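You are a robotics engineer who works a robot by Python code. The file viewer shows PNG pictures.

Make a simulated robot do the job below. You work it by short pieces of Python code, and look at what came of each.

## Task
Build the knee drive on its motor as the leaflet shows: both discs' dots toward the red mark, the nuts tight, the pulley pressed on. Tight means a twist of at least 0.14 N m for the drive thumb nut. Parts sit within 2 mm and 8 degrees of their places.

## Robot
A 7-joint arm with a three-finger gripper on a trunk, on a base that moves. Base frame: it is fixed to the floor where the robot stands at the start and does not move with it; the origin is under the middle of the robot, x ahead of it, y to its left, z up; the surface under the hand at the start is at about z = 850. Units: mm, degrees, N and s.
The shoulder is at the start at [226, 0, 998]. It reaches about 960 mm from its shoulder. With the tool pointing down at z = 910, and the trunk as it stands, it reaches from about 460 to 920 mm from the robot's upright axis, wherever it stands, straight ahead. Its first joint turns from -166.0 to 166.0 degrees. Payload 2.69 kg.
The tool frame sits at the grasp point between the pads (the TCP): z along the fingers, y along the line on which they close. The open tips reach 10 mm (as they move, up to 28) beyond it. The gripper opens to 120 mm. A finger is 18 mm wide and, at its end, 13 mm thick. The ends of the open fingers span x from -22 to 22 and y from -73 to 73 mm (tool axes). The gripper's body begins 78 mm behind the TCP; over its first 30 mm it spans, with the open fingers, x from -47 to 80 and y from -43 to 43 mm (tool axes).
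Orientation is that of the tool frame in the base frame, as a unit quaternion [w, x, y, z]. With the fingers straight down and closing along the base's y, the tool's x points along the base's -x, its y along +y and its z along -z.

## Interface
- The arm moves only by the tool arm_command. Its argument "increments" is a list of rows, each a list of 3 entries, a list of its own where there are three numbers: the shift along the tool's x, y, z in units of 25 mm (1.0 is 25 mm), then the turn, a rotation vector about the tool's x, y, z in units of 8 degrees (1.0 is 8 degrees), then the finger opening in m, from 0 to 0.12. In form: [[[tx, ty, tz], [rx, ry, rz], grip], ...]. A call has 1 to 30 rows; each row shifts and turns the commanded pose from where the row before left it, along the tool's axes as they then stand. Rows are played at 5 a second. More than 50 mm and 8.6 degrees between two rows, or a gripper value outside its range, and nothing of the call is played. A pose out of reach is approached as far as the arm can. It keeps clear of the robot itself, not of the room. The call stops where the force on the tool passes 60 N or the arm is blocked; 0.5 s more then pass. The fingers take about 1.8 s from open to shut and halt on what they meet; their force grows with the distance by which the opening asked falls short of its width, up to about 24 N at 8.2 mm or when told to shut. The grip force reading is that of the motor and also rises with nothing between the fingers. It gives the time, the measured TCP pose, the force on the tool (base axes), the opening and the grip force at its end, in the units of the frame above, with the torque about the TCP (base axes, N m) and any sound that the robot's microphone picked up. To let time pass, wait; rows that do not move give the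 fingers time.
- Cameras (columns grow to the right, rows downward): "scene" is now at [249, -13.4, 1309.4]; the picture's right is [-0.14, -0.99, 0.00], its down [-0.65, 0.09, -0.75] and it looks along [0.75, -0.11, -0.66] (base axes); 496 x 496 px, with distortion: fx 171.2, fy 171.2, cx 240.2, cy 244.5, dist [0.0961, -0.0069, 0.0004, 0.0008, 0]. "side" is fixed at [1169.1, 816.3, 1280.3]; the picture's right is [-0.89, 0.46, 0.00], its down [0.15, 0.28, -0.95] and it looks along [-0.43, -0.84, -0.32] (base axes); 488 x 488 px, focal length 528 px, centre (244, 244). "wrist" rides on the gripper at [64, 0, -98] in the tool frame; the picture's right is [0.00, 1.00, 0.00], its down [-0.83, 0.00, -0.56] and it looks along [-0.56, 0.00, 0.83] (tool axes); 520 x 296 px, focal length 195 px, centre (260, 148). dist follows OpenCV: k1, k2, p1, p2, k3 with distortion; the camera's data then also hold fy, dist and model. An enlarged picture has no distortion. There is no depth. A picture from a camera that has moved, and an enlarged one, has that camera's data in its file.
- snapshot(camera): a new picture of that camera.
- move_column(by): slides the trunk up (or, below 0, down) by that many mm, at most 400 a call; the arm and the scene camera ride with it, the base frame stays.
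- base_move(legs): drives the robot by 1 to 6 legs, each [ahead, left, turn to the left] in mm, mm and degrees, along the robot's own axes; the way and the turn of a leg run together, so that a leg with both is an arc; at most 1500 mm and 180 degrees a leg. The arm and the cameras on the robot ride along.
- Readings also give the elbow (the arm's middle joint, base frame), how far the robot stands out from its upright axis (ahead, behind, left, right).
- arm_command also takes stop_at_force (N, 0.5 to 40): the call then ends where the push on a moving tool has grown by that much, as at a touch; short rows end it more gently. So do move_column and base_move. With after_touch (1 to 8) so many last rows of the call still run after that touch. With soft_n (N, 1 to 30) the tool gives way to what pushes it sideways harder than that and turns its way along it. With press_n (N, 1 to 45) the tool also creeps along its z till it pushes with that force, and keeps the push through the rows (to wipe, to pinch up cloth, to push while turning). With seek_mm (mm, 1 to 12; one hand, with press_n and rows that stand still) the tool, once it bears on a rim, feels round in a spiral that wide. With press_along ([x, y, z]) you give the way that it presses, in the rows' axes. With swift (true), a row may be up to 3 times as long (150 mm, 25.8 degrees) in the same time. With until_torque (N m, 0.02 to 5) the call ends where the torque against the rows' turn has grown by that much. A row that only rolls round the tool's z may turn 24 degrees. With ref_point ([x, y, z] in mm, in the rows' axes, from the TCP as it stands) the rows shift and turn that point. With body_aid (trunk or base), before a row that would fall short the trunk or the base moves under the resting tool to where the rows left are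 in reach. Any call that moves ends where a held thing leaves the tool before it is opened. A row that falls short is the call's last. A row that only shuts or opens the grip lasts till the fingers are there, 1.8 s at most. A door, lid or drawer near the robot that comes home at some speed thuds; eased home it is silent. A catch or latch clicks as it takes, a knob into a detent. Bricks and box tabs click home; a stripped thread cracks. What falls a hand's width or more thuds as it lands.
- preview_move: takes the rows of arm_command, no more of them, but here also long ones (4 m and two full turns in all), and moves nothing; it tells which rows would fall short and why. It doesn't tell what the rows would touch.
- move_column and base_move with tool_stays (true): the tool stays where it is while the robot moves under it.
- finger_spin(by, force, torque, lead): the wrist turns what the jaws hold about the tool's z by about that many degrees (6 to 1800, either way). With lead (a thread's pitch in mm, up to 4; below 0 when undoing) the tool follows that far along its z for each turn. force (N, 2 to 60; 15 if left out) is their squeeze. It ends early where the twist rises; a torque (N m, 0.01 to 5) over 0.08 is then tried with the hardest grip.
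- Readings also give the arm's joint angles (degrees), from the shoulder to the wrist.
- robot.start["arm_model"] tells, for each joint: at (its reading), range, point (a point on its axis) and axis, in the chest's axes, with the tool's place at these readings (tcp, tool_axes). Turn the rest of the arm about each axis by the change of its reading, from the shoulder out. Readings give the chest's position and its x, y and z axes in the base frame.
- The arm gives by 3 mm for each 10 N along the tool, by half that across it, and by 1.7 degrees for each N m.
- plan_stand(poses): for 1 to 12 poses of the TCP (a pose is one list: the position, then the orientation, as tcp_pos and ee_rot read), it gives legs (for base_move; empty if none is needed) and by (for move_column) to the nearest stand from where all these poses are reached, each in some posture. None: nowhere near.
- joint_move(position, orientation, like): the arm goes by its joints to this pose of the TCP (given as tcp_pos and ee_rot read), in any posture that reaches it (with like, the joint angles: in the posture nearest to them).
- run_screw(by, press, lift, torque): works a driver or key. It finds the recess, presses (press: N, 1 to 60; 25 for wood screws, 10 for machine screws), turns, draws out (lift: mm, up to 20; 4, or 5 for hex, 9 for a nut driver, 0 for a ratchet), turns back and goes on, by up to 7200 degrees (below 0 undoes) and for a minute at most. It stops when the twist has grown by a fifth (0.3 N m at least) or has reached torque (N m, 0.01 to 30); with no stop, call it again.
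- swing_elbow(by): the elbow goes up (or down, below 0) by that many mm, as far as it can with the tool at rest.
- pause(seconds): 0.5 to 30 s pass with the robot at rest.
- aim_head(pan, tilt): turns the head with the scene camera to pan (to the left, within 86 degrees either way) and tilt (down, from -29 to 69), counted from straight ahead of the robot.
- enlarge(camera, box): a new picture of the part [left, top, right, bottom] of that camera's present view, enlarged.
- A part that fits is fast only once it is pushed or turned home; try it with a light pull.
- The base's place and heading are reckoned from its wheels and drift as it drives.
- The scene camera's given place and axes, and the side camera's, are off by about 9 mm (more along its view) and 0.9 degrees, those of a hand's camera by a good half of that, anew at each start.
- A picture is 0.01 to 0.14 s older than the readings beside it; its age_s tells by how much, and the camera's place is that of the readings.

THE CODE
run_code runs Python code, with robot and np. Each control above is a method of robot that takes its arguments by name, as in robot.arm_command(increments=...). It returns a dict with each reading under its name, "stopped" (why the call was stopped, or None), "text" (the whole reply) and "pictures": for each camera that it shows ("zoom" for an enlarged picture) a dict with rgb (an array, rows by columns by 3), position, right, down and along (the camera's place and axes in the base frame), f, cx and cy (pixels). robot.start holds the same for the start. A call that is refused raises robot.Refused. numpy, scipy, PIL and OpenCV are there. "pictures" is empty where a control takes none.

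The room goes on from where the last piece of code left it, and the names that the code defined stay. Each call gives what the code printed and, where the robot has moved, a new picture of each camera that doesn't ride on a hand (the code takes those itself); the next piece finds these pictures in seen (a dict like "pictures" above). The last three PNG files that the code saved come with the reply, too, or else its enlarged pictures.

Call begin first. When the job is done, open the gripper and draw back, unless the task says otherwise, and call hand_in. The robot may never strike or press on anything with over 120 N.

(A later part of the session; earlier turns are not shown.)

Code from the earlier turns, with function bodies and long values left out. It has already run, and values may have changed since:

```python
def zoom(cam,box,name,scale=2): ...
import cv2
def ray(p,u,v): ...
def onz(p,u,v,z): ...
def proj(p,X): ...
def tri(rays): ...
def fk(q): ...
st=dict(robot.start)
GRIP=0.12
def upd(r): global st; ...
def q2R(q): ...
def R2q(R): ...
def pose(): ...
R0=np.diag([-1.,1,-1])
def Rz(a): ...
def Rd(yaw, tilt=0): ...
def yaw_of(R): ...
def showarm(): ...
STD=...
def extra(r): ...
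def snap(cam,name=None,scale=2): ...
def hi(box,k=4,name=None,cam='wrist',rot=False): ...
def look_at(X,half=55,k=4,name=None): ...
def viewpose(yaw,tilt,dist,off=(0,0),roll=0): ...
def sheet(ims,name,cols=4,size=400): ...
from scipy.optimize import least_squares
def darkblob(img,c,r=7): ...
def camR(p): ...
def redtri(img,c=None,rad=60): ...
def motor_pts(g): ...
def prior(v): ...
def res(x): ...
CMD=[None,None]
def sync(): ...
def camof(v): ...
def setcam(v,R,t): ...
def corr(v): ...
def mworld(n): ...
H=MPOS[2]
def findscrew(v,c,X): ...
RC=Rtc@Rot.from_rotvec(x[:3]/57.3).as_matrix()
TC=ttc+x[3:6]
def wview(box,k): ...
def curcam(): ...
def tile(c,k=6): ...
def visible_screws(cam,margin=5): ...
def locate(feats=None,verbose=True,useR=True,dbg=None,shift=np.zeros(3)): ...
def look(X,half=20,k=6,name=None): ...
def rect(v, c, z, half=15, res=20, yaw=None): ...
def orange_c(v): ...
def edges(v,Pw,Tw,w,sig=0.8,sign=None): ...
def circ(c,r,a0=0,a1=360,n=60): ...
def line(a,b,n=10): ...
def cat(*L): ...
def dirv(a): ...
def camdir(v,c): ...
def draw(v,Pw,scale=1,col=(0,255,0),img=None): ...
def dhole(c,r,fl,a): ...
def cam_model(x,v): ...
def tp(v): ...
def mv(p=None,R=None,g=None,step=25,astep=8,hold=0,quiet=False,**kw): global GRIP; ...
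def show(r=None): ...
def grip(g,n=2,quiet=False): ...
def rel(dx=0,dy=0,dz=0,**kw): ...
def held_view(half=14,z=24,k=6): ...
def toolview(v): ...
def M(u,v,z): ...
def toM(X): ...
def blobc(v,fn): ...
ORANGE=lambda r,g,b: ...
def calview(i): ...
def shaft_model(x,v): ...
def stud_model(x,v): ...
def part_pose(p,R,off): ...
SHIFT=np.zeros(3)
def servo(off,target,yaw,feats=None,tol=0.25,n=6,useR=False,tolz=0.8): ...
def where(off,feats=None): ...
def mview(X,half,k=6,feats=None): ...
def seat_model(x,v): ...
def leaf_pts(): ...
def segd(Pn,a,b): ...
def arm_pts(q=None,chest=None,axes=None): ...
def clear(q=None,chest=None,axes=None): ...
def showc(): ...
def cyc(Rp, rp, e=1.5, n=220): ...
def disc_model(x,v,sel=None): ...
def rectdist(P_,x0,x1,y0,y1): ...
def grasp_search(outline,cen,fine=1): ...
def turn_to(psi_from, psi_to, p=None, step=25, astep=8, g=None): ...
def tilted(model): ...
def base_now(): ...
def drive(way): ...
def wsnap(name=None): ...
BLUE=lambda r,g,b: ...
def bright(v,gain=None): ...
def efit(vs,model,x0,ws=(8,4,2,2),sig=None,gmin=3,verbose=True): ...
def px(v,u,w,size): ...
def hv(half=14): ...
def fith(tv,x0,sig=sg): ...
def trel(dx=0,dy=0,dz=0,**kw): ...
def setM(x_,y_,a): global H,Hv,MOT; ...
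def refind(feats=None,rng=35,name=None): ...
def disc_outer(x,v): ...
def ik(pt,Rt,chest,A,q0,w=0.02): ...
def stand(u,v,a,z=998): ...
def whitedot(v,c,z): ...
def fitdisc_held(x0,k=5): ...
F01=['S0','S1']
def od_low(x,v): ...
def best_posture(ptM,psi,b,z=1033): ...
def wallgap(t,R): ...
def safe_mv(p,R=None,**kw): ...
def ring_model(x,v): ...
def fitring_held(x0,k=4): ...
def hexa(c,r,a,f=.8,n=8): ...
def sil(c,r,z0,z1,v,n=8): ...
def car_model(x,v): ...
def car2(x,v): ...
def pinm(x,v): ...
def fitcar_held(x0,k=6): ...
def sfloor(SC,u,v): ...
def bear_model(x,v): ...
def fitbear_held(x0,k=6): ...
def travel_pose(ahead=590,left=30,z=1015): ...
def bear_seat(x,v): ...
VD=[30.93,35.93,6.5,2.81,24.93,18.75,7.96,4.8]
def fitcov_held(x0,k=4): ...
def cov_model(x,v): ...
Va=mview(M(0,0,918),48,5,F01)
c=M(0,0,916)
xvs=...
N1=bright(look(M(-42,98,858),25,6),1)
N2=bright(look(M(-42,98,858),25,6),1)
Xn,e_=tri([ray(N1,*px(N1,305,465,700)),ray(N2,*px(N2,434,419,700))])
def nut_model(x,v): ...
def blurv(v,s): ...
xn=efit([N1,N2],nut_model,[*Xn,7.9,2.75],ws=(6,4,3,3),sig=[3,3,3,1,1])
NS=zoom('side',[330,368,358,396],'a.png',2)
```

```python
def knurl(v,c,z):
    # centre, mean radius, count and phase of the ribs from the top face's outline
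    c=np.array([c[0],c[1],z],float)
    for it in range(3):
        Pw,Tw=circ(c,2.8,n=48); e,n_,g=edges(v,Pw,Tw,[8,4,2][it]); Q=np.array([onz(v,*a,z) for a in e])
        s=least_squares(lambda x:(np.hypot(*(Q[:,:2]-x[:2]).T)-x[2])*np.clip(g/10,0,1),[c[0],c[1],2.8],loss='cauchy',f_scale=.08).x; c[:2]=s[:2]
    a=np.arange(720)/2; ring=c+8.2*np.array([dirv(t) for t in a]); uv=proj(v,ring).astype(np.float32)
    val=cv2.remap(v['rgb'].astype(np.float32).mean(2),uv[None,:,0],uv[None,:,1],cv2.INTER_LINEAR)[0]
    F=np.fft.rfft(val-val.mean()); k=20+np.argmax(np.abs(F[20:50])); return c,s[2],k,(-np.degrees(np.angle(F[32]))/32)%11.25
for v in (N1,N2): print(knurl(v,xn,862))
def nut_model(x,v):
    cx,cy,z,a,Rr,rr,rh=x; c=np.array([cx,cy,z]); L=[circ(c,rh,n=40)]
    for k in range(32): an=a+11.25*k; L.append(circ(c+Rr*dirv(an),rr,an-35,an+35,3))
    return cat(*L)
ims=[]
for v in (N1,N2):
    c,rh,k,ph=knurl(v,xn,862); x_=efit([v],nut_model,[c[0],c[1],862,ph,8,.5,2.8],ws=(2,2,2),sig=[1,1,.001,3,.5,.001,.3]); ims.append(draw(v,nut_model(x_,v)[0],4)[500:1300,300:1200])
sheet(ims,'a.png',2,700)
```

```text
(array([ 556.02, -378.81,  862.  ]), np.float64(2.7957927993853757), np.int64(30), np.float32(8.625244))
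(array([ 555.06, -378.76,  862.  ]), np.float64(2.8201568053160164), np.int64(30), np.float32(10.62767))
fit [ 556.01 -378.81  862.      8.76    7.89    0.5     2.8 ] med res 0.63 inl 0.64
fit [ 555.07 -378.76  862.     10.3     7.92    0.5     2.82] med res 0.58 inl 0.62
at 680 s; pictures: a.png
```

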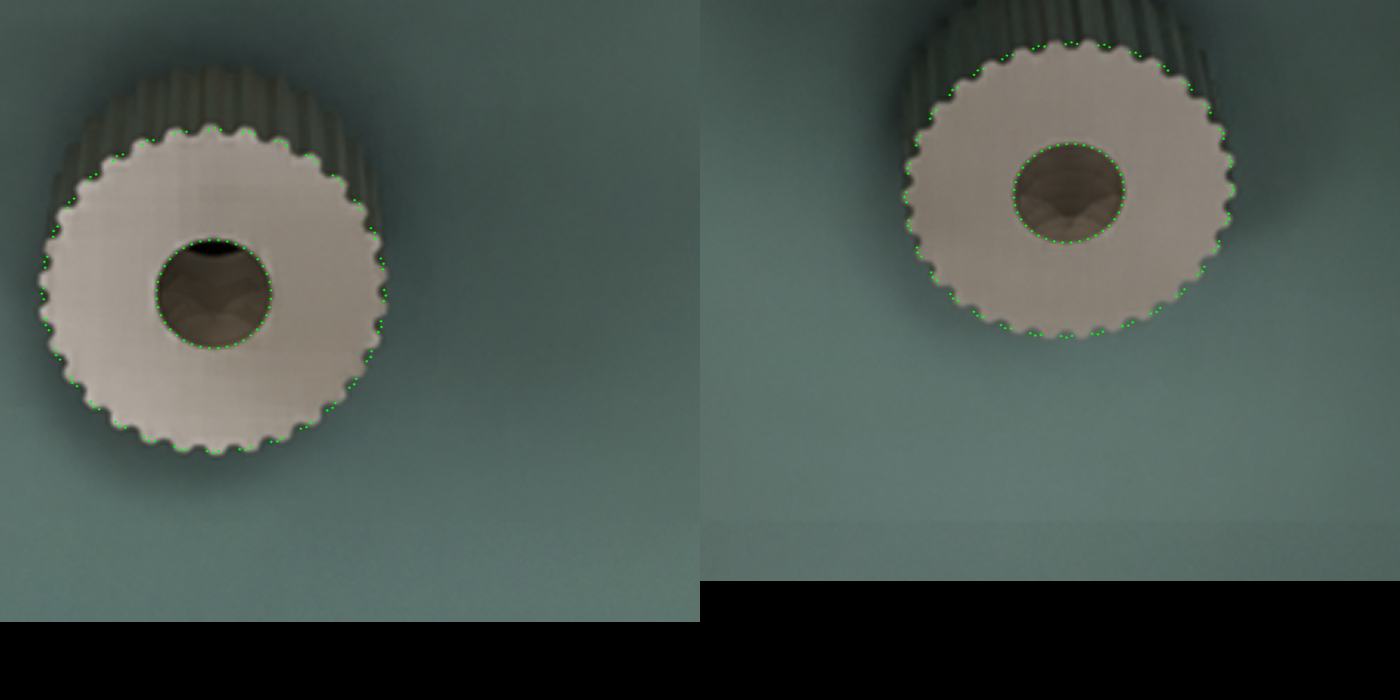

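```python
def ribphase(v,c):
    a=np.arange(720)/2; ring=np.array(c)+8.2*np.stack([np.cos(np.radians(a)),np.sin(np.radians(a)),0*a],1); uv=proj(v,ring).astype(np.float32)
    val=cv2.remap(v['rgb'].astype(np.float32).mean(2),uv[None,:,0],uv[None,:,1],cv2.INTER_LINEAR)[0]
    return (-np.degrees(np.angle(np.fft.rfft(val-val.mean())[30]))/30)%12
def nut_model(x,v):
    cx,cy,z,a,Rr,rr,rh=x; c=np.array([cx,cy,z]); L=[circ(c,rh,n=40)]
    for k in range(30): an=a+12*k; L.append(circ(c+Rr*dirv(an),rr,an-35,an+35,3))
    return cat(*L)
ND=[7.98,.5,2.81]
def fitnut(v,c,zsig=2,free=False):
    c=np.array(c,float)
    def holem(x,v): return circ([x[0],x[1],c[2]],2.81,n=48)
    x=efit([v],holem,c[:2],ws=(16,8,4,2),verbose=False); c[:2]=x; ph=ribphase(v,c); best=None
    for p0 in (ph,ph+6):
        x=efit([v],nut_model,[c[0],c[1],c[2],p0]+ND,ws=(3,2,2),sig=[2,2,zsig,3,.5 if free else .001,.001,.2 if free else .03],verbose=False)
        e,n_,g=edges(v,*nut_model(x,v),2); d=np.abs(((proj(v,nut_model(x,v)[0])-e)*n_).sum(1)); sc=np.median(d[40:])
        if best is None or sc<best[0]: best=(sc,x)
    return best[1],best[0]
for v in (N1,N2): print(fitnut(v,[xn[0],xn[1],862],.001,True))
def fitnut_held(x0,zsig=2,free=False):
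    p,R=pose(); v=bright(look(p+R@R0@np.array(x0[:3]),14,6)); tv=toolview(v)
    x,sc=fitnut(tv,x0[:3],zsig,free); ims.append(draw(tv,nut_model(x,tv)[0],2)); print('  nut in hand',x,'res %.2f'%sc); return x
ims=[]
grip(0.028,2,True); mv(np.r_[555.5,-378.8,905],Rd(H-30),hold=3,quiet=True)
p,R=pose(); xh=fitnut_held(R0@R.T@(np.array([555.5,-378.8,862])-p),.3)
trel(xh[0]+.3,xh[1]-.3,-14,quiet=True,hold=2)
r=rel(dz=-18,step=1,stop_at_force=3)
xh=fitnut_held([-.3,.3,-16.3],.001,True); sheet(ims,'a.png',2,600)
```

```text
(array([ 555.98, -378.81,  862.  ,   11.56,    8.  ,    0.5 ,    2.8 ]), np.float64(0.0722016505897142))
(array([ 555.07, -378.74,  862.  ,   11.57,    7.99,    0.5 ,    2.82]), np.float64(0.08349582180380988))
  nut in hand [  2.4   -0.61 -42.17   7.24   7.98   0.5    2.83] res 0.07
p [ 558.1 -379.5  878.3] yaw -43.79 z [ 0.1 -0. ] F [-0.2, 0.0, 0.4] T [0.02, 0.01, 0.0] op 27.8 gf 0.1 stop stopped in row 15: the force on the tool changed by as much as was asked; the commanded pose now lies on the r
  nut in hand [ -1.32  -0.69 -16.3    7.39   7.97   0.5    2.85] res 0.07
at 688 s; pictures: scene, side, a.png
```

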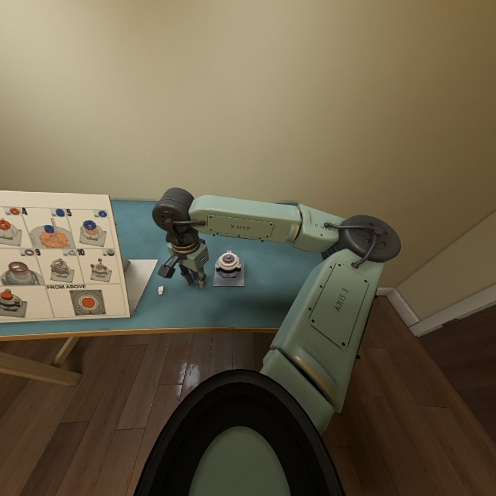

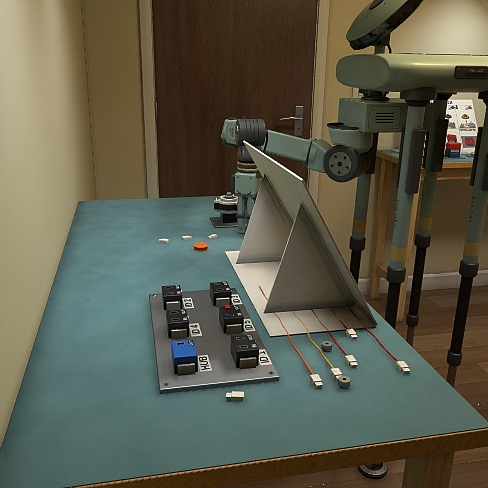

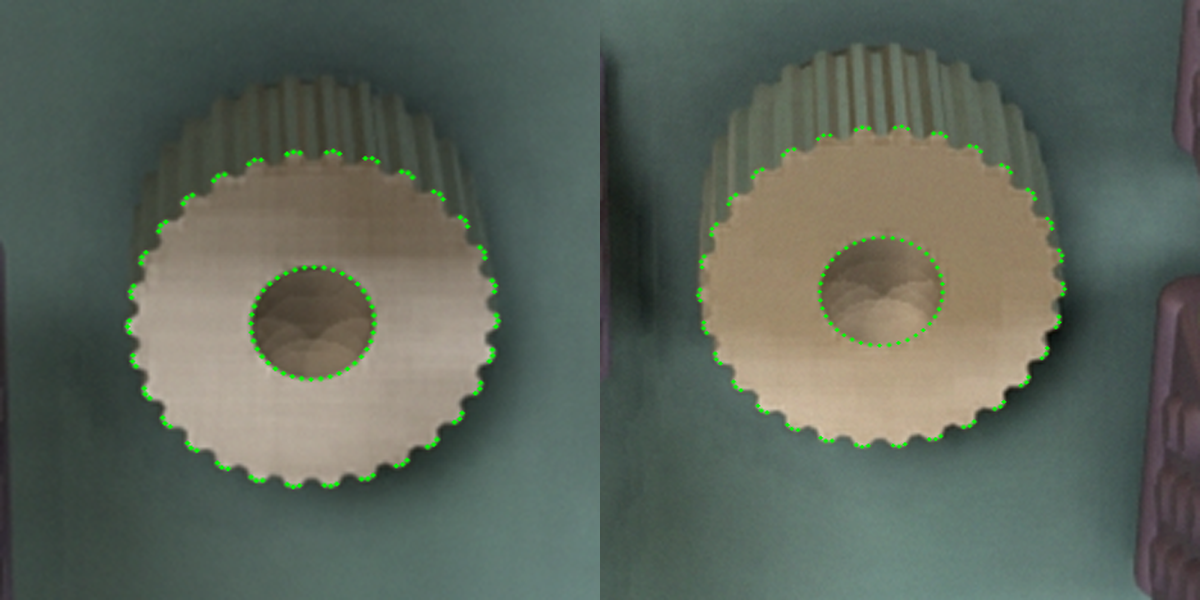

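```python
def center_on_nut(xh,zt,tol=.35,n=4):
    for i in range(n):
        if abs(xh[0]+.3)<tol and abs(xh[1]-.3)<.8 and abs(xh[2]-zt)<.9: break
        k=1 if i==0 else .7
        trel((xh[0]+.3)*k,(xh[1]-.3)*k,(xh[2]-zt)*k,quiet=True,hold=3); xh=fitnut_held([-.3,.3,zt],.7)
    return xh
ims=[]
rel(dz=3,quiet=True); xh[2]-=3
xh=center_on_nut(xh,-19.3)
grip(0.019,2,True); grip(0.013,2); grip(0.0105,2)
rel(dz=2.5,step=1,hold=2); xh=fitnut_held(xh)
upd(robot.pause(seconds=4)); show(); xh=fitnut_held(xh)
sheet(ims[-3:],'a.png',3,500)
```

```text
nut in hand [  0.09   1.12 -19.7    7.33   7.98   0.5    2.85] res 0.13
  nut in hand [ -0.48  -0.05 -18.73   7.38   7.98   0.5    2.85] res 0.15
p [ 556.8 -379.1  881.3] yaw -43.79 z [ 0.1 -0. ] F [0.03, -0.07, 0.08] T [-0.02, -0.02, -0.03] op 15.5 gf 5.5 stop 
p [ 556.8 -379.1  881.3] yaw -43.79 z [ 0.1 -0. ] F [0.02, -0.27, -0.08] T [0.0, 0.0, 0.01] op 15.5 gf 11.5 stop 
p [ 555.  -378.7  883.1] yaw -43.79 z [ 0.1 -0. ] F [-0.23, 0.16, -0.37] T [-0.01, -0.02, -0.02] op 15.5 gf 11.8 stop 
  nut in hand [ -0.06   0.52 -19.13   0.18   7.98   0.5    2.84] res 0.17
p [ 555.  -378.7  883. ] yaw -43.79 z [ 0.1 -0. ] F [0.02, 0.0, -0.16] T [0.0, 0.01, 0.03] op 15.5 gf 10.9 stop 
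  nut in hand [ -0.05   0.52 -19.13   0.16   7.98   0.5    2.84] res 0.14
at 699 s; pictures: scene, side, a.png
```

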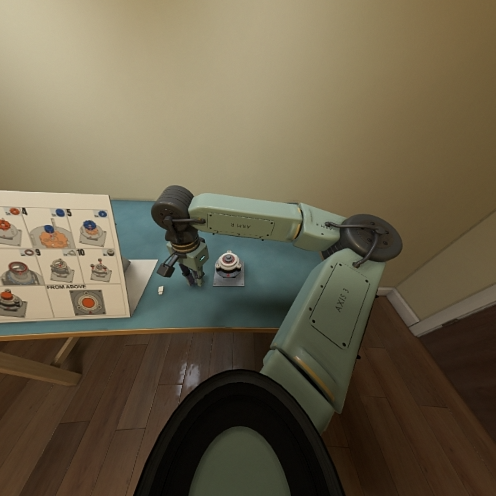

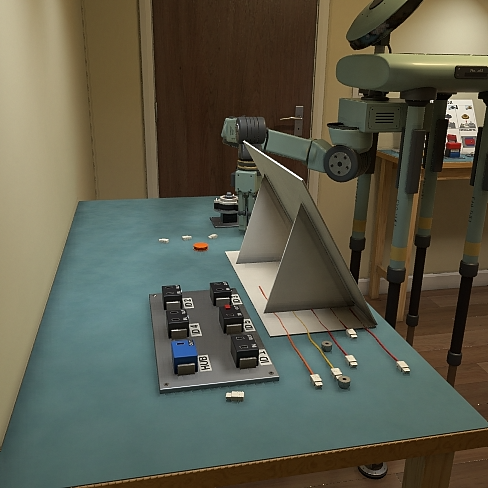

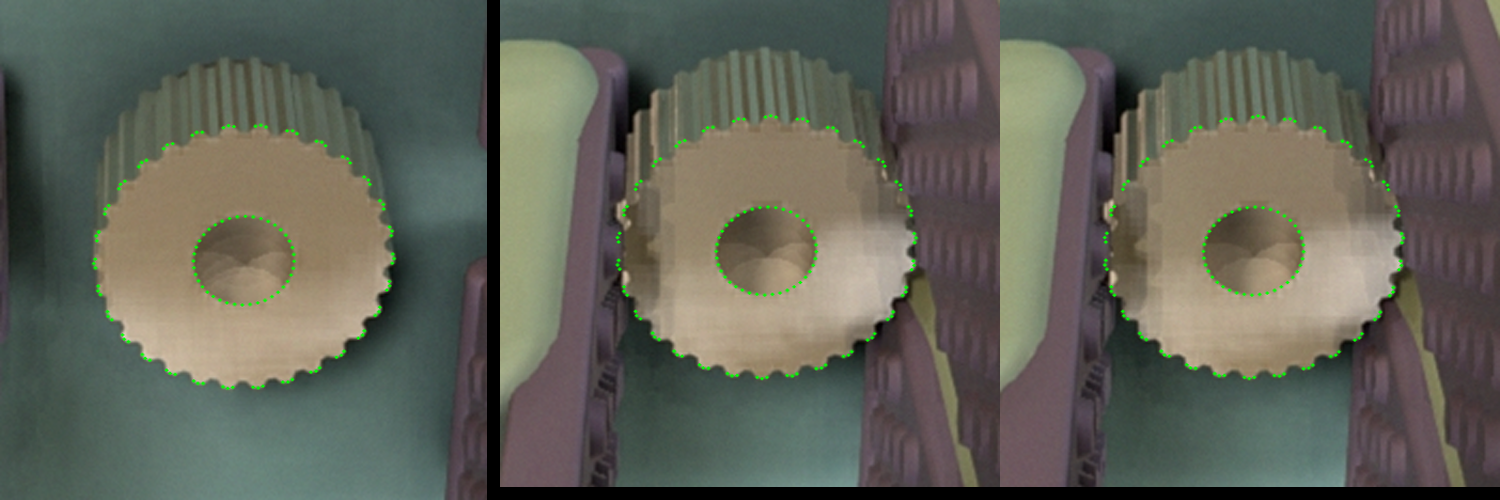

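```python
rel(dz=15,step=4,quiet=True); rel(dz=80,step=12,quiet=True)
def studM(a,z): return M(*(35.93*dirv(a))[:2],z)
SA=120; PSI0=-10
mv(studM(SA,978),Rd(H+PSI0),step=12,astep=5,hold=3,quiet=True)
ims=[]; xh=fitnut_held(xh); off=np.array([xh[0],xh[1],xh[2]-11.9])
p,R=servo(off,studM(SA,935),H+PSI0,F01,tol=.8,n=2)
p,R=servo(off,studM(SA,926),H+PSI0,F01,tol=.3,n=6)
zoom('side',[218,178,252,212],'b.png',1.3)
r=rel(dz=-5.5,step=.5,stop_at_force=3,hold=2); X=where(off,F01)
xh2=fitnut_held(xh); sheet(ims,'a.png',2,500)
zoom('side',[218,178,252,212],'c.png',1.3);
```

```text
nut in hand [  0.23   0.57 -19.66  12.09   7.98   0.5    2.83] res 0.31
  servo err (M axes) [  0.34  -2.49 -12.  ] yaw err 0.18 tilt [-0.12  0.  ]
  servo err (M axes) [ 0.33 -0.51  0.15] yaw err 0.20 tilt [-0.1  -0.03]
  servo err (M axes) [ 0.33 -0.51 -8.85] yaw err 0.20 tilt [-0.1  -0.03]
  servo err (M axes) [-0.23  0.36  0.11] yaw err 0.19 tilt [-0.14  0.07]
  servo err (M axes) [-0.23  0.35 -0.03] yaw err 0.19 tilt [-0.13  0.08]
  servo err (M axes) [-0.23  0.35 -0.02] yaw err 0.19 tilt [-0.13  0.07]
  servo err (M axes) [0.77 0.29 0.06] yaw err 0.20 tilt [-0.13  0.03]
  servo err (M axes) [-0.28 -0.59  0.11] yaw err 0.19 tilt [-0.16  0.11]
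p [ 558.4 -445.7  952.2] yaw -23.77 z [-0.2  0. ] F [0.3, -0.75, -0.14] T [-0.02, 0.0, -0.01] op 15.5 gf 10.9 stop 
  part at [-18.07  31.37 920.5 ] yaw-H -10.20 tilt [-0.1   0.04]
  nut in hand [  0.08   0.54 -19.35   0.25   7.98   0.5    2.81] res 0.34
at 713 s; pictures: scene, side, b.png, a.png, c.png
```

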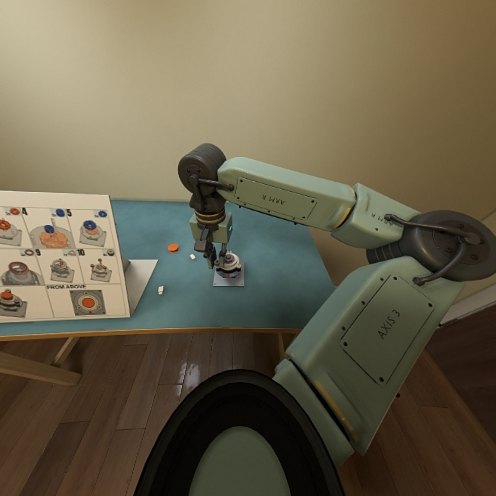

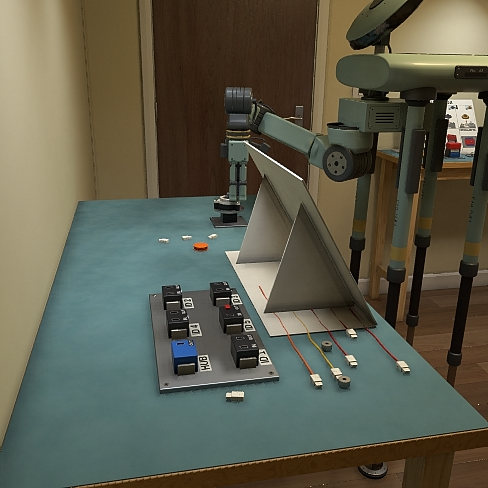

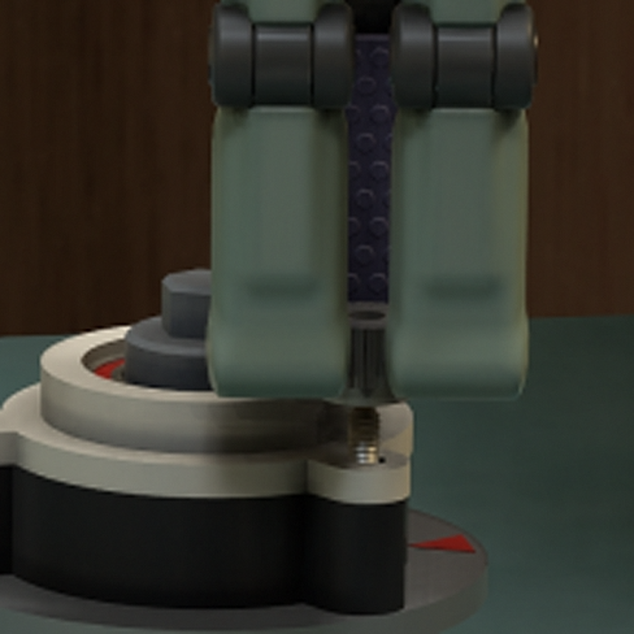

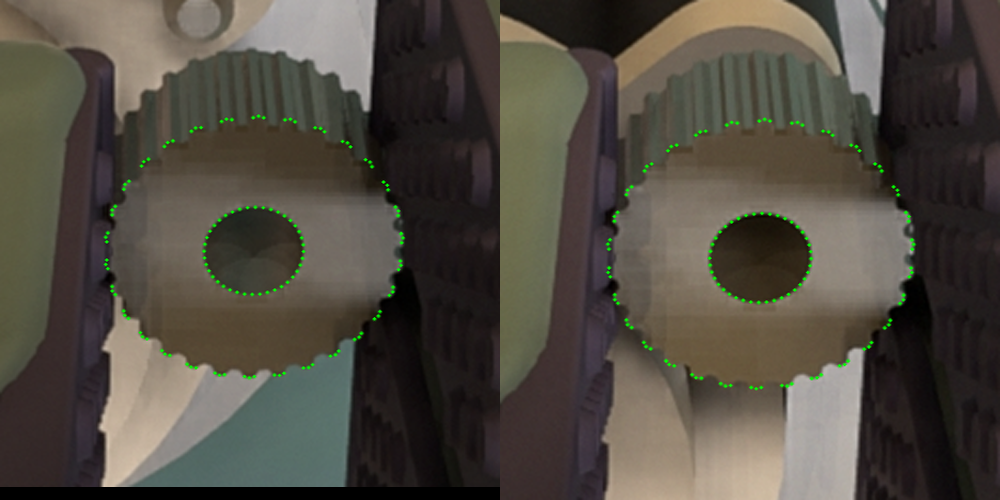

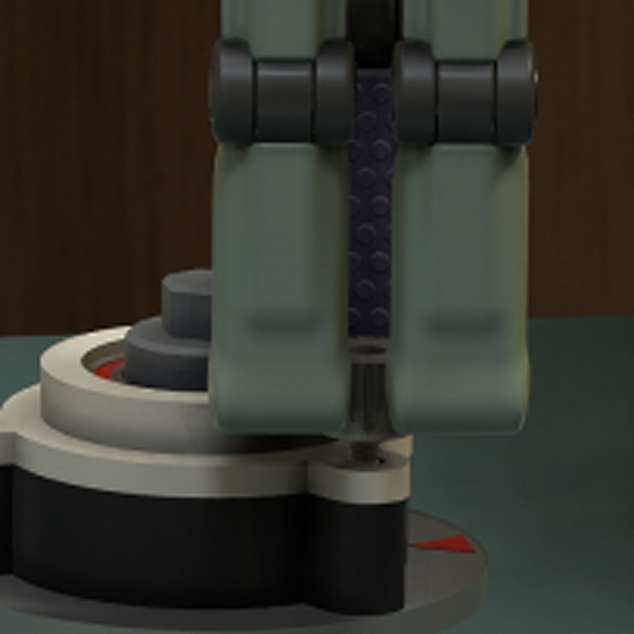

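```python
rel(dz=0.5,quiet=True,hold=1)
grip(0.019,3)
def nutz(a=None,feats=F01,z0=None):
    # nut's top in the motor frame, taking its axis as the stud's
    global NUTZ
    a=SA if a is None else a
    p,R=locate(feats,verbose=False,useR=False,shift=SHIFT)
    z0=NUTZ if z0 is None else z0
    v=look(studM(a,z0),14,6); v=bright(setcam(v,R@RC,p+R@TC))
    x,sc=fitnut(v,studM(a,z0),3); ims.append(draw(v,nut_model(x,v)[0],2))
    u=proj(v,x[:3]); o,d=ray(v,*u); Xs=studM(a,0); t=(Xs[:2]-o[:2])@d[:2]/(d[:2]@d[:2]); Y=o+t*d
    NUTZ=Y[2]
    print('  nut top: free fit',toM(x[:3])-toM(Xs),'on axis z %.2f (side %.2f)'%(Y[2],np.linalg.norm((Y-Xs)[:2])),'rib %.1f'%((x[3]-H)%12),'res %.2f'%sc,'| tcp',toM(p)-toM(Xs),'psi %.1f'%((yaw_of(R)-H+180)%360-180))
    return p,R
ims=[]; NUTZ=931
nutz(); sheet(ims,'a.png',1,600)
zoom('side',[218,178,252,212],'c.png',1.3);
```

```text
p [ 558.4 -445.5  952.6] yaw -23.65 z [-0.1  0. ] F [-0.08, 0.24, 0.19] T [0.04, 0.0, 0.01] op 18.8 gf 0.1 stop 
  nut top: free fit [  0.35  -0.   930.46] on axis z 931.11 (side 0.02) rib 2.2 res 0.35 | tcp [ -0.42  -0.17 952.38] psi -9.9
at 715 s; pictures: scene, side, a.png, c.png
```

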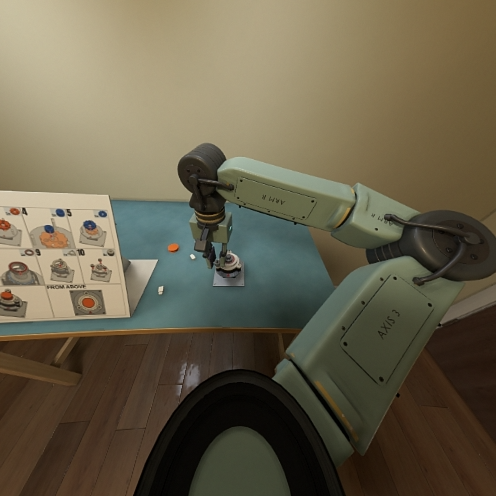

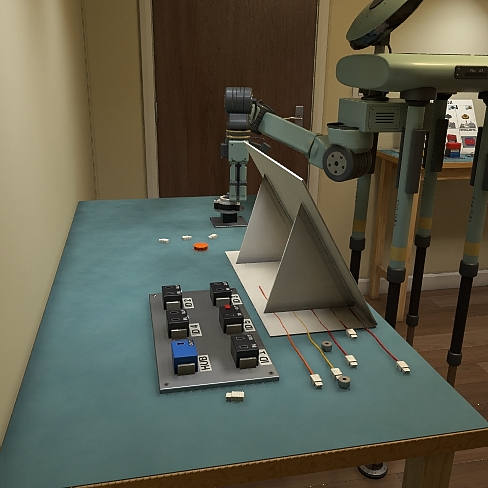

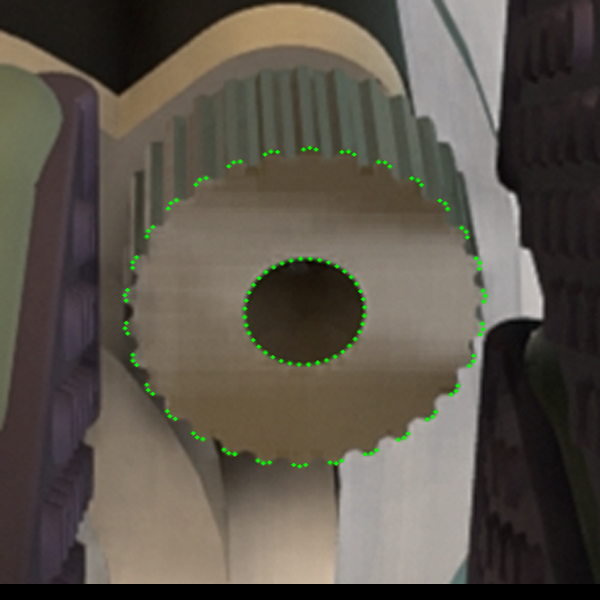

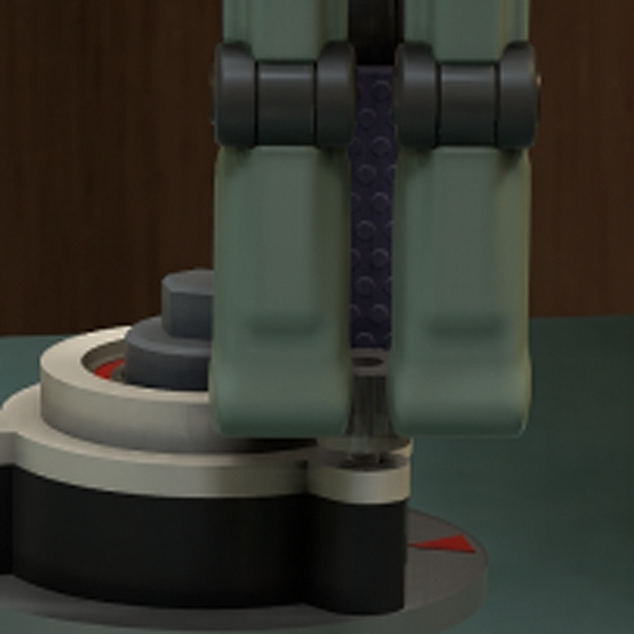

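```python
def roll(deg,rate=8,dz=0,hold=0,**kw):
    # deg>0: clockwise from above
    n=int(np.ceil(abs(deg)/rate)); y0=yaw_of(pose()[1])
    rows=[[[0,0,float(dz/n/25)],[0,0,float(deg/n/8)],float(GRIP)]]*n+[[[0,0,0],[0,0,0],float(GRIP)]]*hold
    r=upd(robot.arm_command(increments=rows,**kw))
    for l in r['text'].split('\n'):
        if l.split(':')[0] not in STD and l!=r['stopped']: print('   >>',l)
    done=(y0-yaw_of(pose()[1])+180)%360-180
    if r['stopped']:
        CMD[1]=CMD[1]@Rz(done); CMD[0]=CMD[0]+CMD[1][:,2]*dz*done/deg
    else:
        CMD[1]=CMD[1]@Rz(deg); CMD[0]=CMD[0]+CMD[1][:,2]*dz
    return r,done
def twist(n=6):
    T=[];F=[]
    for i in range(n):
        r=upd(robot.pause(seconds=0.5)); T.append(r['torque']); F.append(r.get('mean force',r['force']))
    return np.mean(T,0),np.mean(F,0)
def stroke(deg=56,g=0.0105,ut=0.08,dz=0.0,gopen=0.020):
    grip(g,2,True); gf=st['grip_force']; op=st['opening']
    r,done=roll(deg,8,dz,until_torque=ut)
    print('  stroke %.0f'%done,'op',op,'gf',gf,'T',r['torque'],'F',r['force'],(r['stopped'] or '')[:90])
    stopped=r['stopped']
    if stopped: return True,done
    grip(gopen,2,True); roll(-deg,14,-dz,hold=1)
    return False,done
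ims=[]; TOT=0
for i in range(3):
    s,d=stroke(dz=0.3); TOT+=d
    if s: break
    nutz()
sheet(ims,'a.png',3,450)
```

```text
stroke 56 op 15.3 gf 11.7 T [-0.01, -0.04, 0.03] F [0.1, 0.9, 0.5] 
  nut top: free fit [ -0.03   0.11 930.65] on axis z 930.58 (side 0.11) rib 6.7 res 0.24 | tcp [ -0.38  -0.14 952.79] psi -9.9
  stroke 56 op 16.1 gf 13.8 T [0.07, 0.01, 0.02] F [1.0, 0.3, 0.8] 
  nut top: free fit [  0.1    0.04 930.54] on axis z 930.73 (side 0.04) rib 10.3 res 0.23 | tcp [ -0.87   0.06 953.25] psi -9.6
  stroke 56 op 15.2 gf 11.6 T [-0.02, -0.01, -0.01] F [-0.4, 0.1, 0.2] 
  nut top: free fit [  0.4    0.   930.11] on axis z 930.84 (side 0.03) rib 6.0 res 0.29 | tcp [ -0.55  -0.06 953.87] psi -9.8
at 731 s; pictures: scene, side, a.png
```

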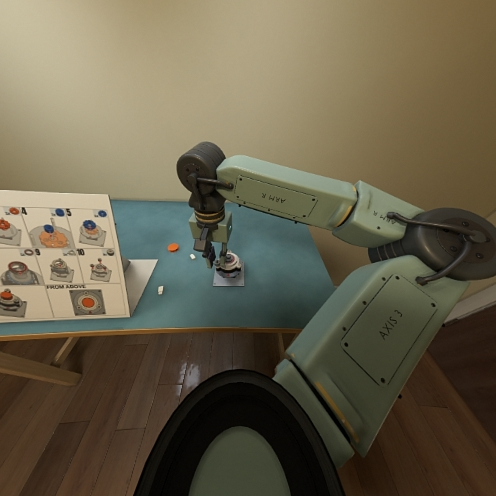

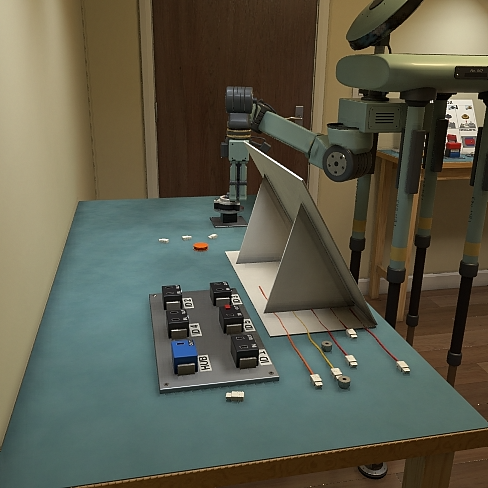

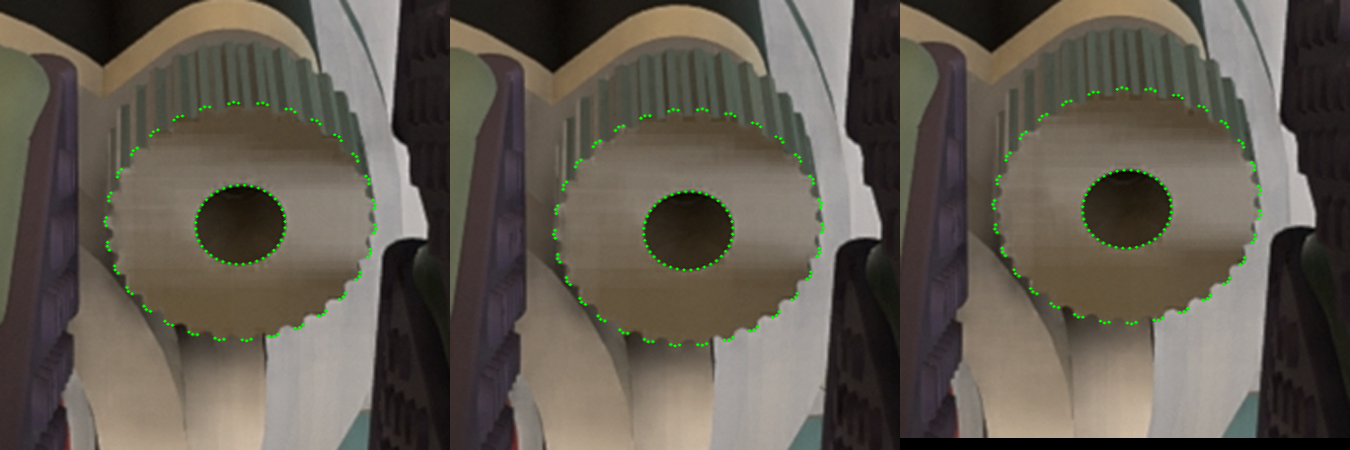

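```python
import inspect
print(pose())
print(st.keys())
```

```text
(array([ 557.4, -444.9,  952.7]), array([[-0.92,  0.4 ,  0.  ],
       [ 0.4 ,  0.92, -0.  ],
       [-0.  , -0.  , -1.  ]]))
dict_keys(['stopped', 'text', 'clock', 'tcp_pos', 'ee_rot', 'force', 'torque', 'opening', 'grip_force', 'joint angles', 'elbow', "joints allow a turn about the tool's z of", 'trunk travel left (down, up)', 'robot x, y, heading', 'stands out', 'chest position', 'chest axes', 'head pan, tilt', 'pictures'])
at 731 s; pictures: none, as the robot has not moved
```

```python
ims=[]
print(st['text'])
print('CMD',CMD[0],yaw_of(CMD[1])-H,'GRIP',GRIP,'SA',SA,'NUTZ',NUTZ,'TOT',TOT)
p,R=nutz()
sheet(ims,'n.png',2,700)
zoom('side',[208,175,252,219],'s.png')
wsnap('w.png')
```

```text
clock: 730.9
tcp_pos: [557.4, -444.9, 952.7]
ee_rot: [0.001, 0.203, 0.979, -0.001]
force: [-0.2, -1.1, 0.7]
torque: [-0.01, 0.03, -0.03]
opening: 19.3
grip_force: 0.0
joint angles: [55.6, 104.9, -66.6, 126.1, -64.2, 99.2, -95.1]
elbow: [360.6, -738.3, 1118.7]
joints allow a turn about the tool's z of: [270.0, -80.0]
trunk travel left (down, up): [-588.0, 25.0]
robot x, y, heading: [-10.8, -369.1, -14.1]
stands out: [615.0, 306.0, 306.0, 329.0]
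chest position: [114.7, -402.9, 1009.5]
chest axes: [[0.9694, -0.2454, 0.0001], [0.2454, 0.9694, 0.0], [-0.0001, 0.0, 1.0]]
head pan, tilt: [0.1, 45.0]
CMD [ 558.67 -447.35  952.22] -10.0 GRIP 0.02 SA 120 NUTZ 930.8438030414129 TOT 168.32292186702114
  nut top: free fit [  0.42   0.01 930.08] on axis z 930.85 (side 0.04) rib 6.0 res 0.28 | tcp [ -0.56  -0.06 953.87] psi -9.8
at 731 s; pictures: n.png, s.png, w.png
```

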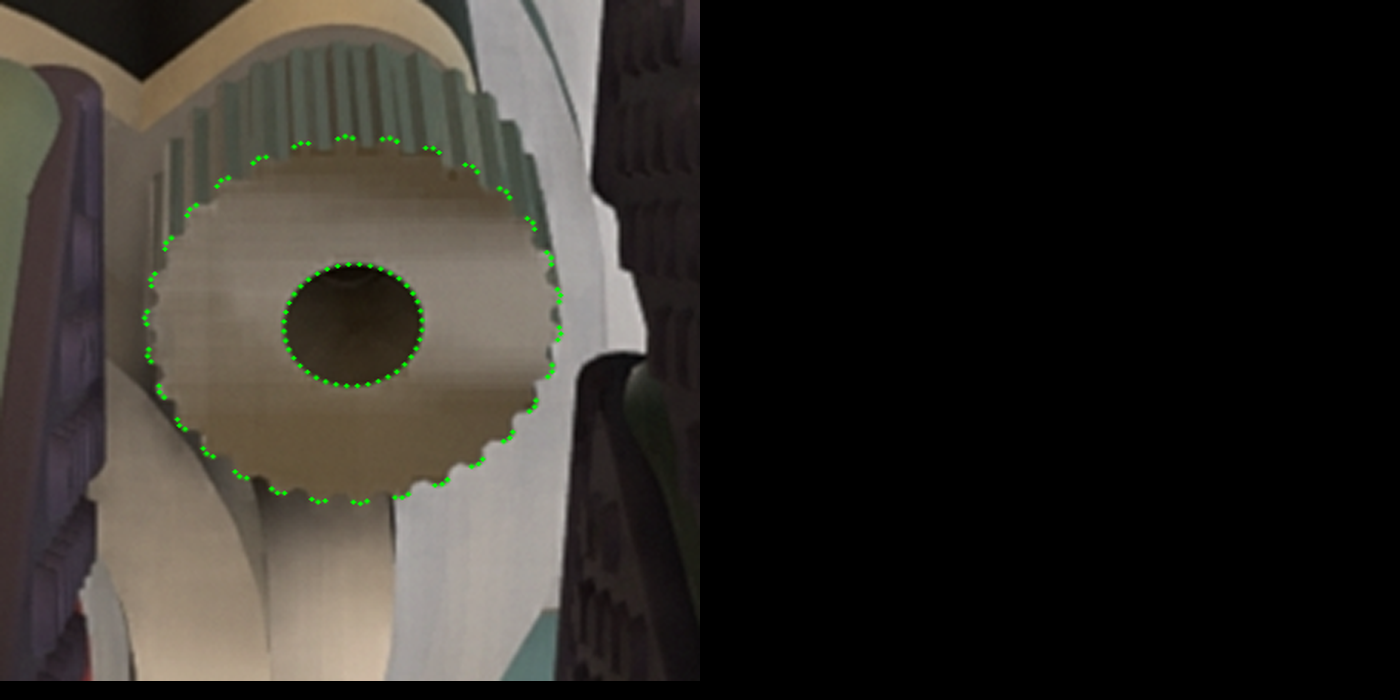

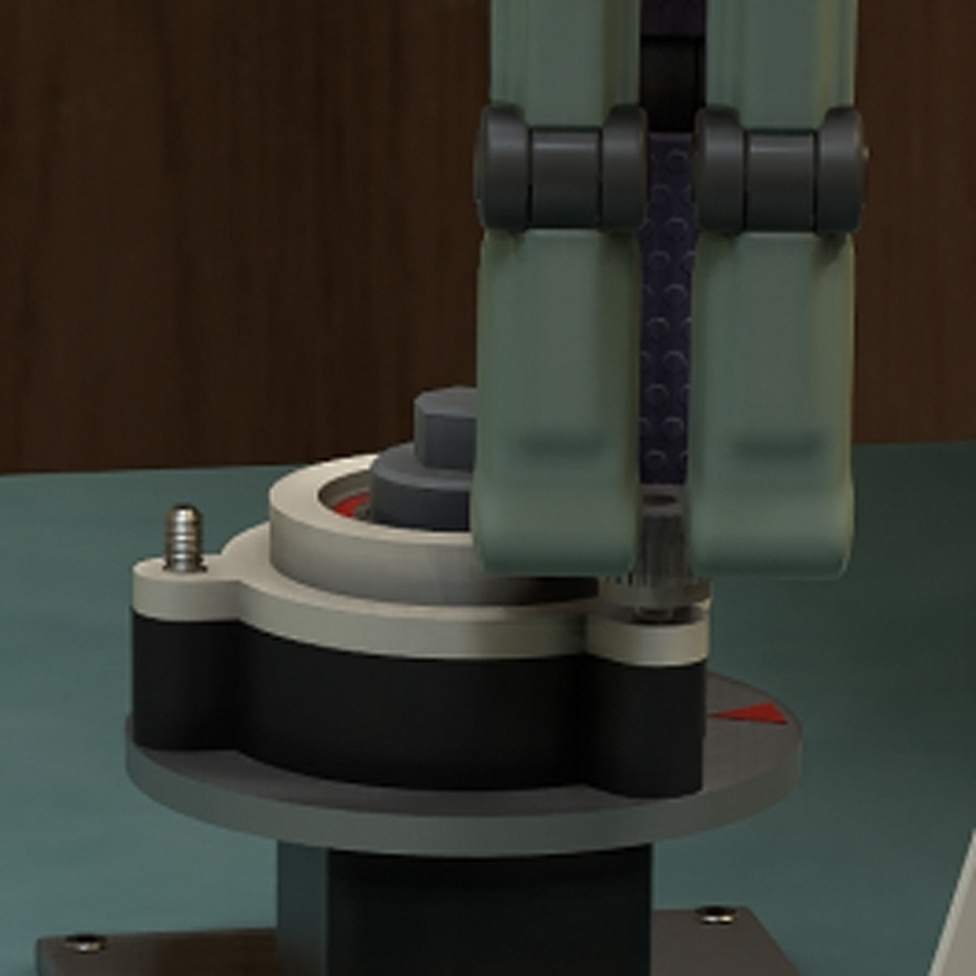

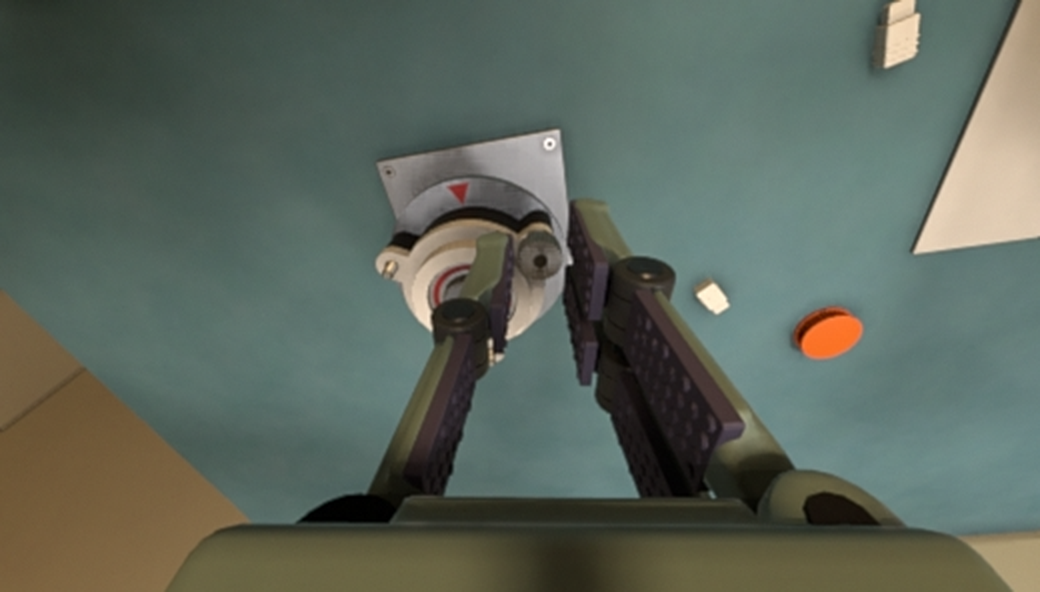

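```python
def recenter(zt=952.6,feats=F01,psi=None,tol=0.5,verbose=True):
    p,R=locate(feats,verbose=False,useR=False,shift=SHIFT)
    Xs=studM(SA,zt); e=Xs-p
    ey=0 if psi is None else ((H+psi-yaw_of(R)+180)%360-180)
    if verbose: print('   off',np.round(toM(p)-toM(Xs),2),'psi %.1f'%((yaw_of(R)-H+180)%360-180),'tilt',np.round(R[:2,2]*57.3,2))
    if np.hypot(*e[:2])<tol and abs(e[2])<tol and abs(ey)<1.5: return False
    e=e*np.array([.7,.7,.8])
    mv(CMD[0]+e,Rz(ey if abs(ey)>1.5 else 0)@CMD[1],step=5,hold=3,quiet=True)
    return True
ims=[]
recenter(); recenter()
for i in range(4):
    s,d=stroke(dz=0.2); TOT+=d
    if s: break
    recenter(psi=-10)
print('TOT',TOT)
p,R=nutz()
sheet(ims,'n.png',2,700)
zoom('side',[208,175,252,219],'s.png')
```

```text
off [-0.56 -0.06  1.27] psi -9.8 tilt [ 0.12 -0.18]
   off [ 0.1  -0.01  0.4 ] psi -9.9 tilt [ 0.14 -0.17]
  stroke 56 op 15.7 gf 13.9 T [-0.01, 0.0, 0.02] F [-0.8, -0.1, -0.7] 
   off [-0.37 -0.09  0.65] psi -10.0 tilt [0.16 0.13]
  stroke 56 op 15.3 gf 11.4 T [0.02, 0.04, 0.04] F [-2.2, 1.6, 0.5] 
   off [ 0.22 -0.22  0.77] psi -9.8 tilt [0.09 0.04]
  stroke 56 op 16.1 gf 15.2 T [-0.02, 0.03, 0.02] F [0.2, -0.7, -0.4] 
   off [-0.05 -0.01  0.52] psi -10.0 tilt [0.08 0.24]
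  stroke 56 op 15.4 gf 11.7 T [0.02, 0.04, 0.01] F [-3.4, 0.6, 1.1] 
   off [-0.92  0.12  0.23] psi -10.0 tilt [0.03 0.12]
TOT 392.19416610403687
  nut top: free fit [  0.2   -0.03 929.79] on axis z 930.17 (side 0.02) rib 3.9 res 0.20 | tcp [  0.53   0.09 952.55] psi -10.0
at 756 s; pictures: scene, side, n.png, s.png
```

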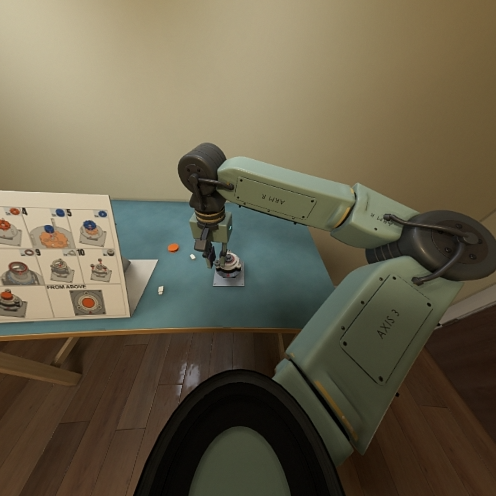

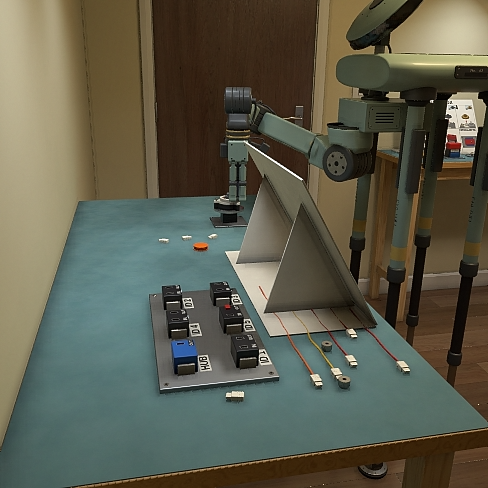

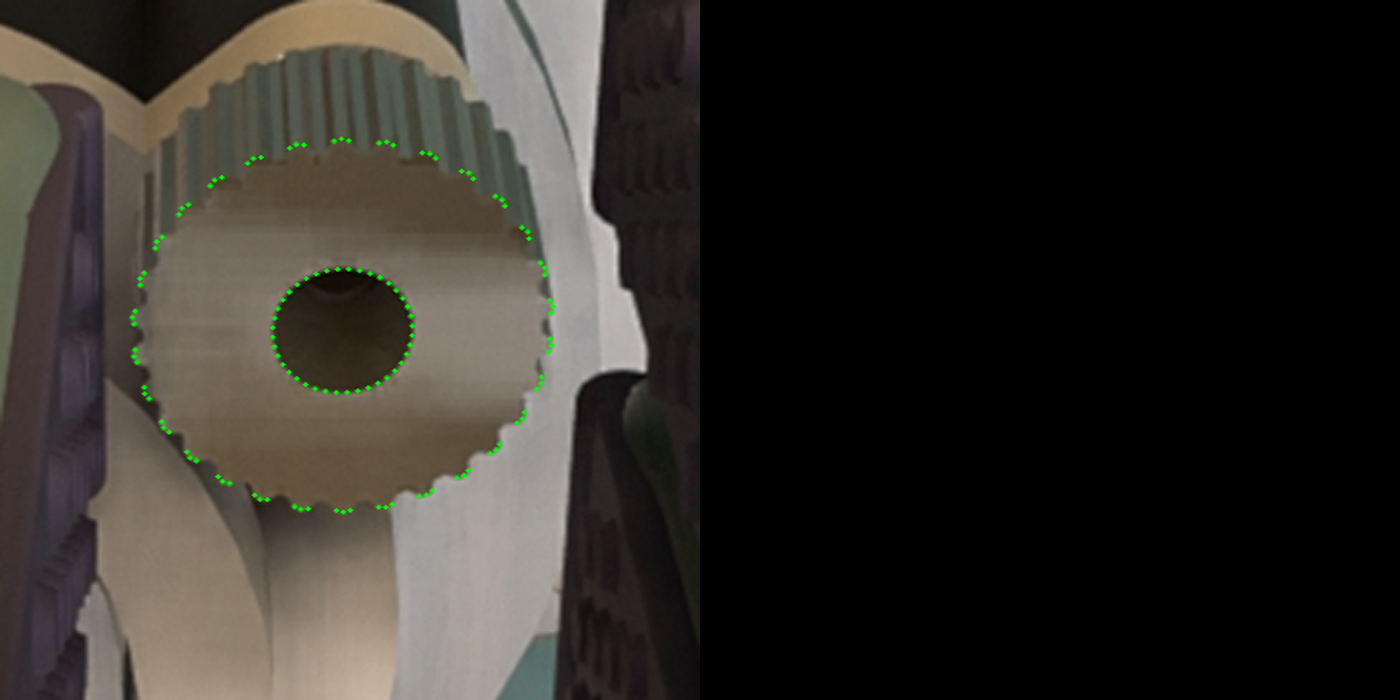

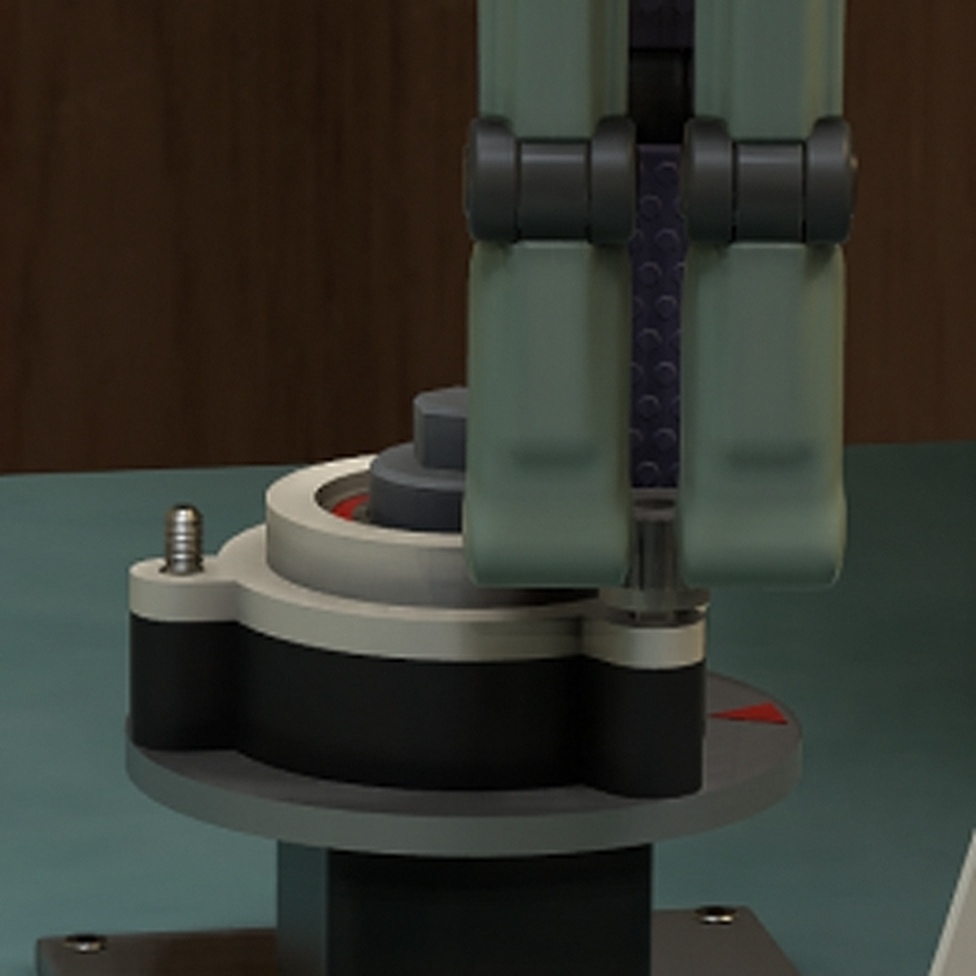

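```python
ims=[]
for i in range(7):
    s,d=stroke(dz=0.2); TOT+=d
    if s: break
    recenter(psi=-10)
print('TOT',TOT)
p,R=nutz()
sheet(ims,'n.png',2,700)
zoom('side',[208,175,252,219],'s.png')
```

```text
stroke 56 op 16.2 gf 15.1 T [-0.01, 0.11, 0.02] F [-3.7, -0.5, 1.2] 
   off [0.73 0.13 0.37] psi -9.9 tilt [0.24 0.07]
  stroke 56 op 15.3 gf 11.4 T [-0.02, 0.02, 0.01] F [-2.3, 0.2, -0.5] 
   off [-0.05 -0.44  0.9 ] psi -10.0 tilt [0.34 0.17]
  stroke 56 op 15.8 gf 14.0 T [-0.01, 0.12, 0.05] F [-2.5, 0.0, 0.5] 
   off [ 0.39 -0.26  0.24] psi -10.0 tilt [0.08 0.23]
  stroke 56 op 15.3 gf 11.7 T [-0.05, 0.08, 0.02] F [-3.4, -0.3, 1.0] 
   off [0.23 0.36 0.74] psi -9.8 tilt [-0.06 -0.15]
  stroke 56 op 15.9 gf 15.3 T [-0.02, -0.01, -0.02] F [0.0, 0.5, 0.1] 
   off [ 0.12 -0.25  0.24] psi -9.8 tilt [ 0.2  -0.07]
  stroke 56 op 15.6 gf 11.6 T [0.03, 0.03, 0.04] F [0.4, 0.6, -0.6] 
   off [0.34 0.25 1.18] psi -10.0 tilt [0.07 0.19]
  stroke 56 op 16.2 gf 14.6 T [-0.03, -0.06, 0.0] F [0.7, -0.1, 0.9] 
   off [-0.2  -0.53  0.28] psi -10.0 tilt [-0.    0.07]
TOT 783.5787498739917
  nut top: free fit [  0.13  -0.   929.1 ] on axis z 929.34 (side 0.01) rib 7.5 res 0.27 | tcp [ -0.4   -0.24 953.05] psi -10.0
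at 798 s; pictures: scene, side, n.png, s.png
```

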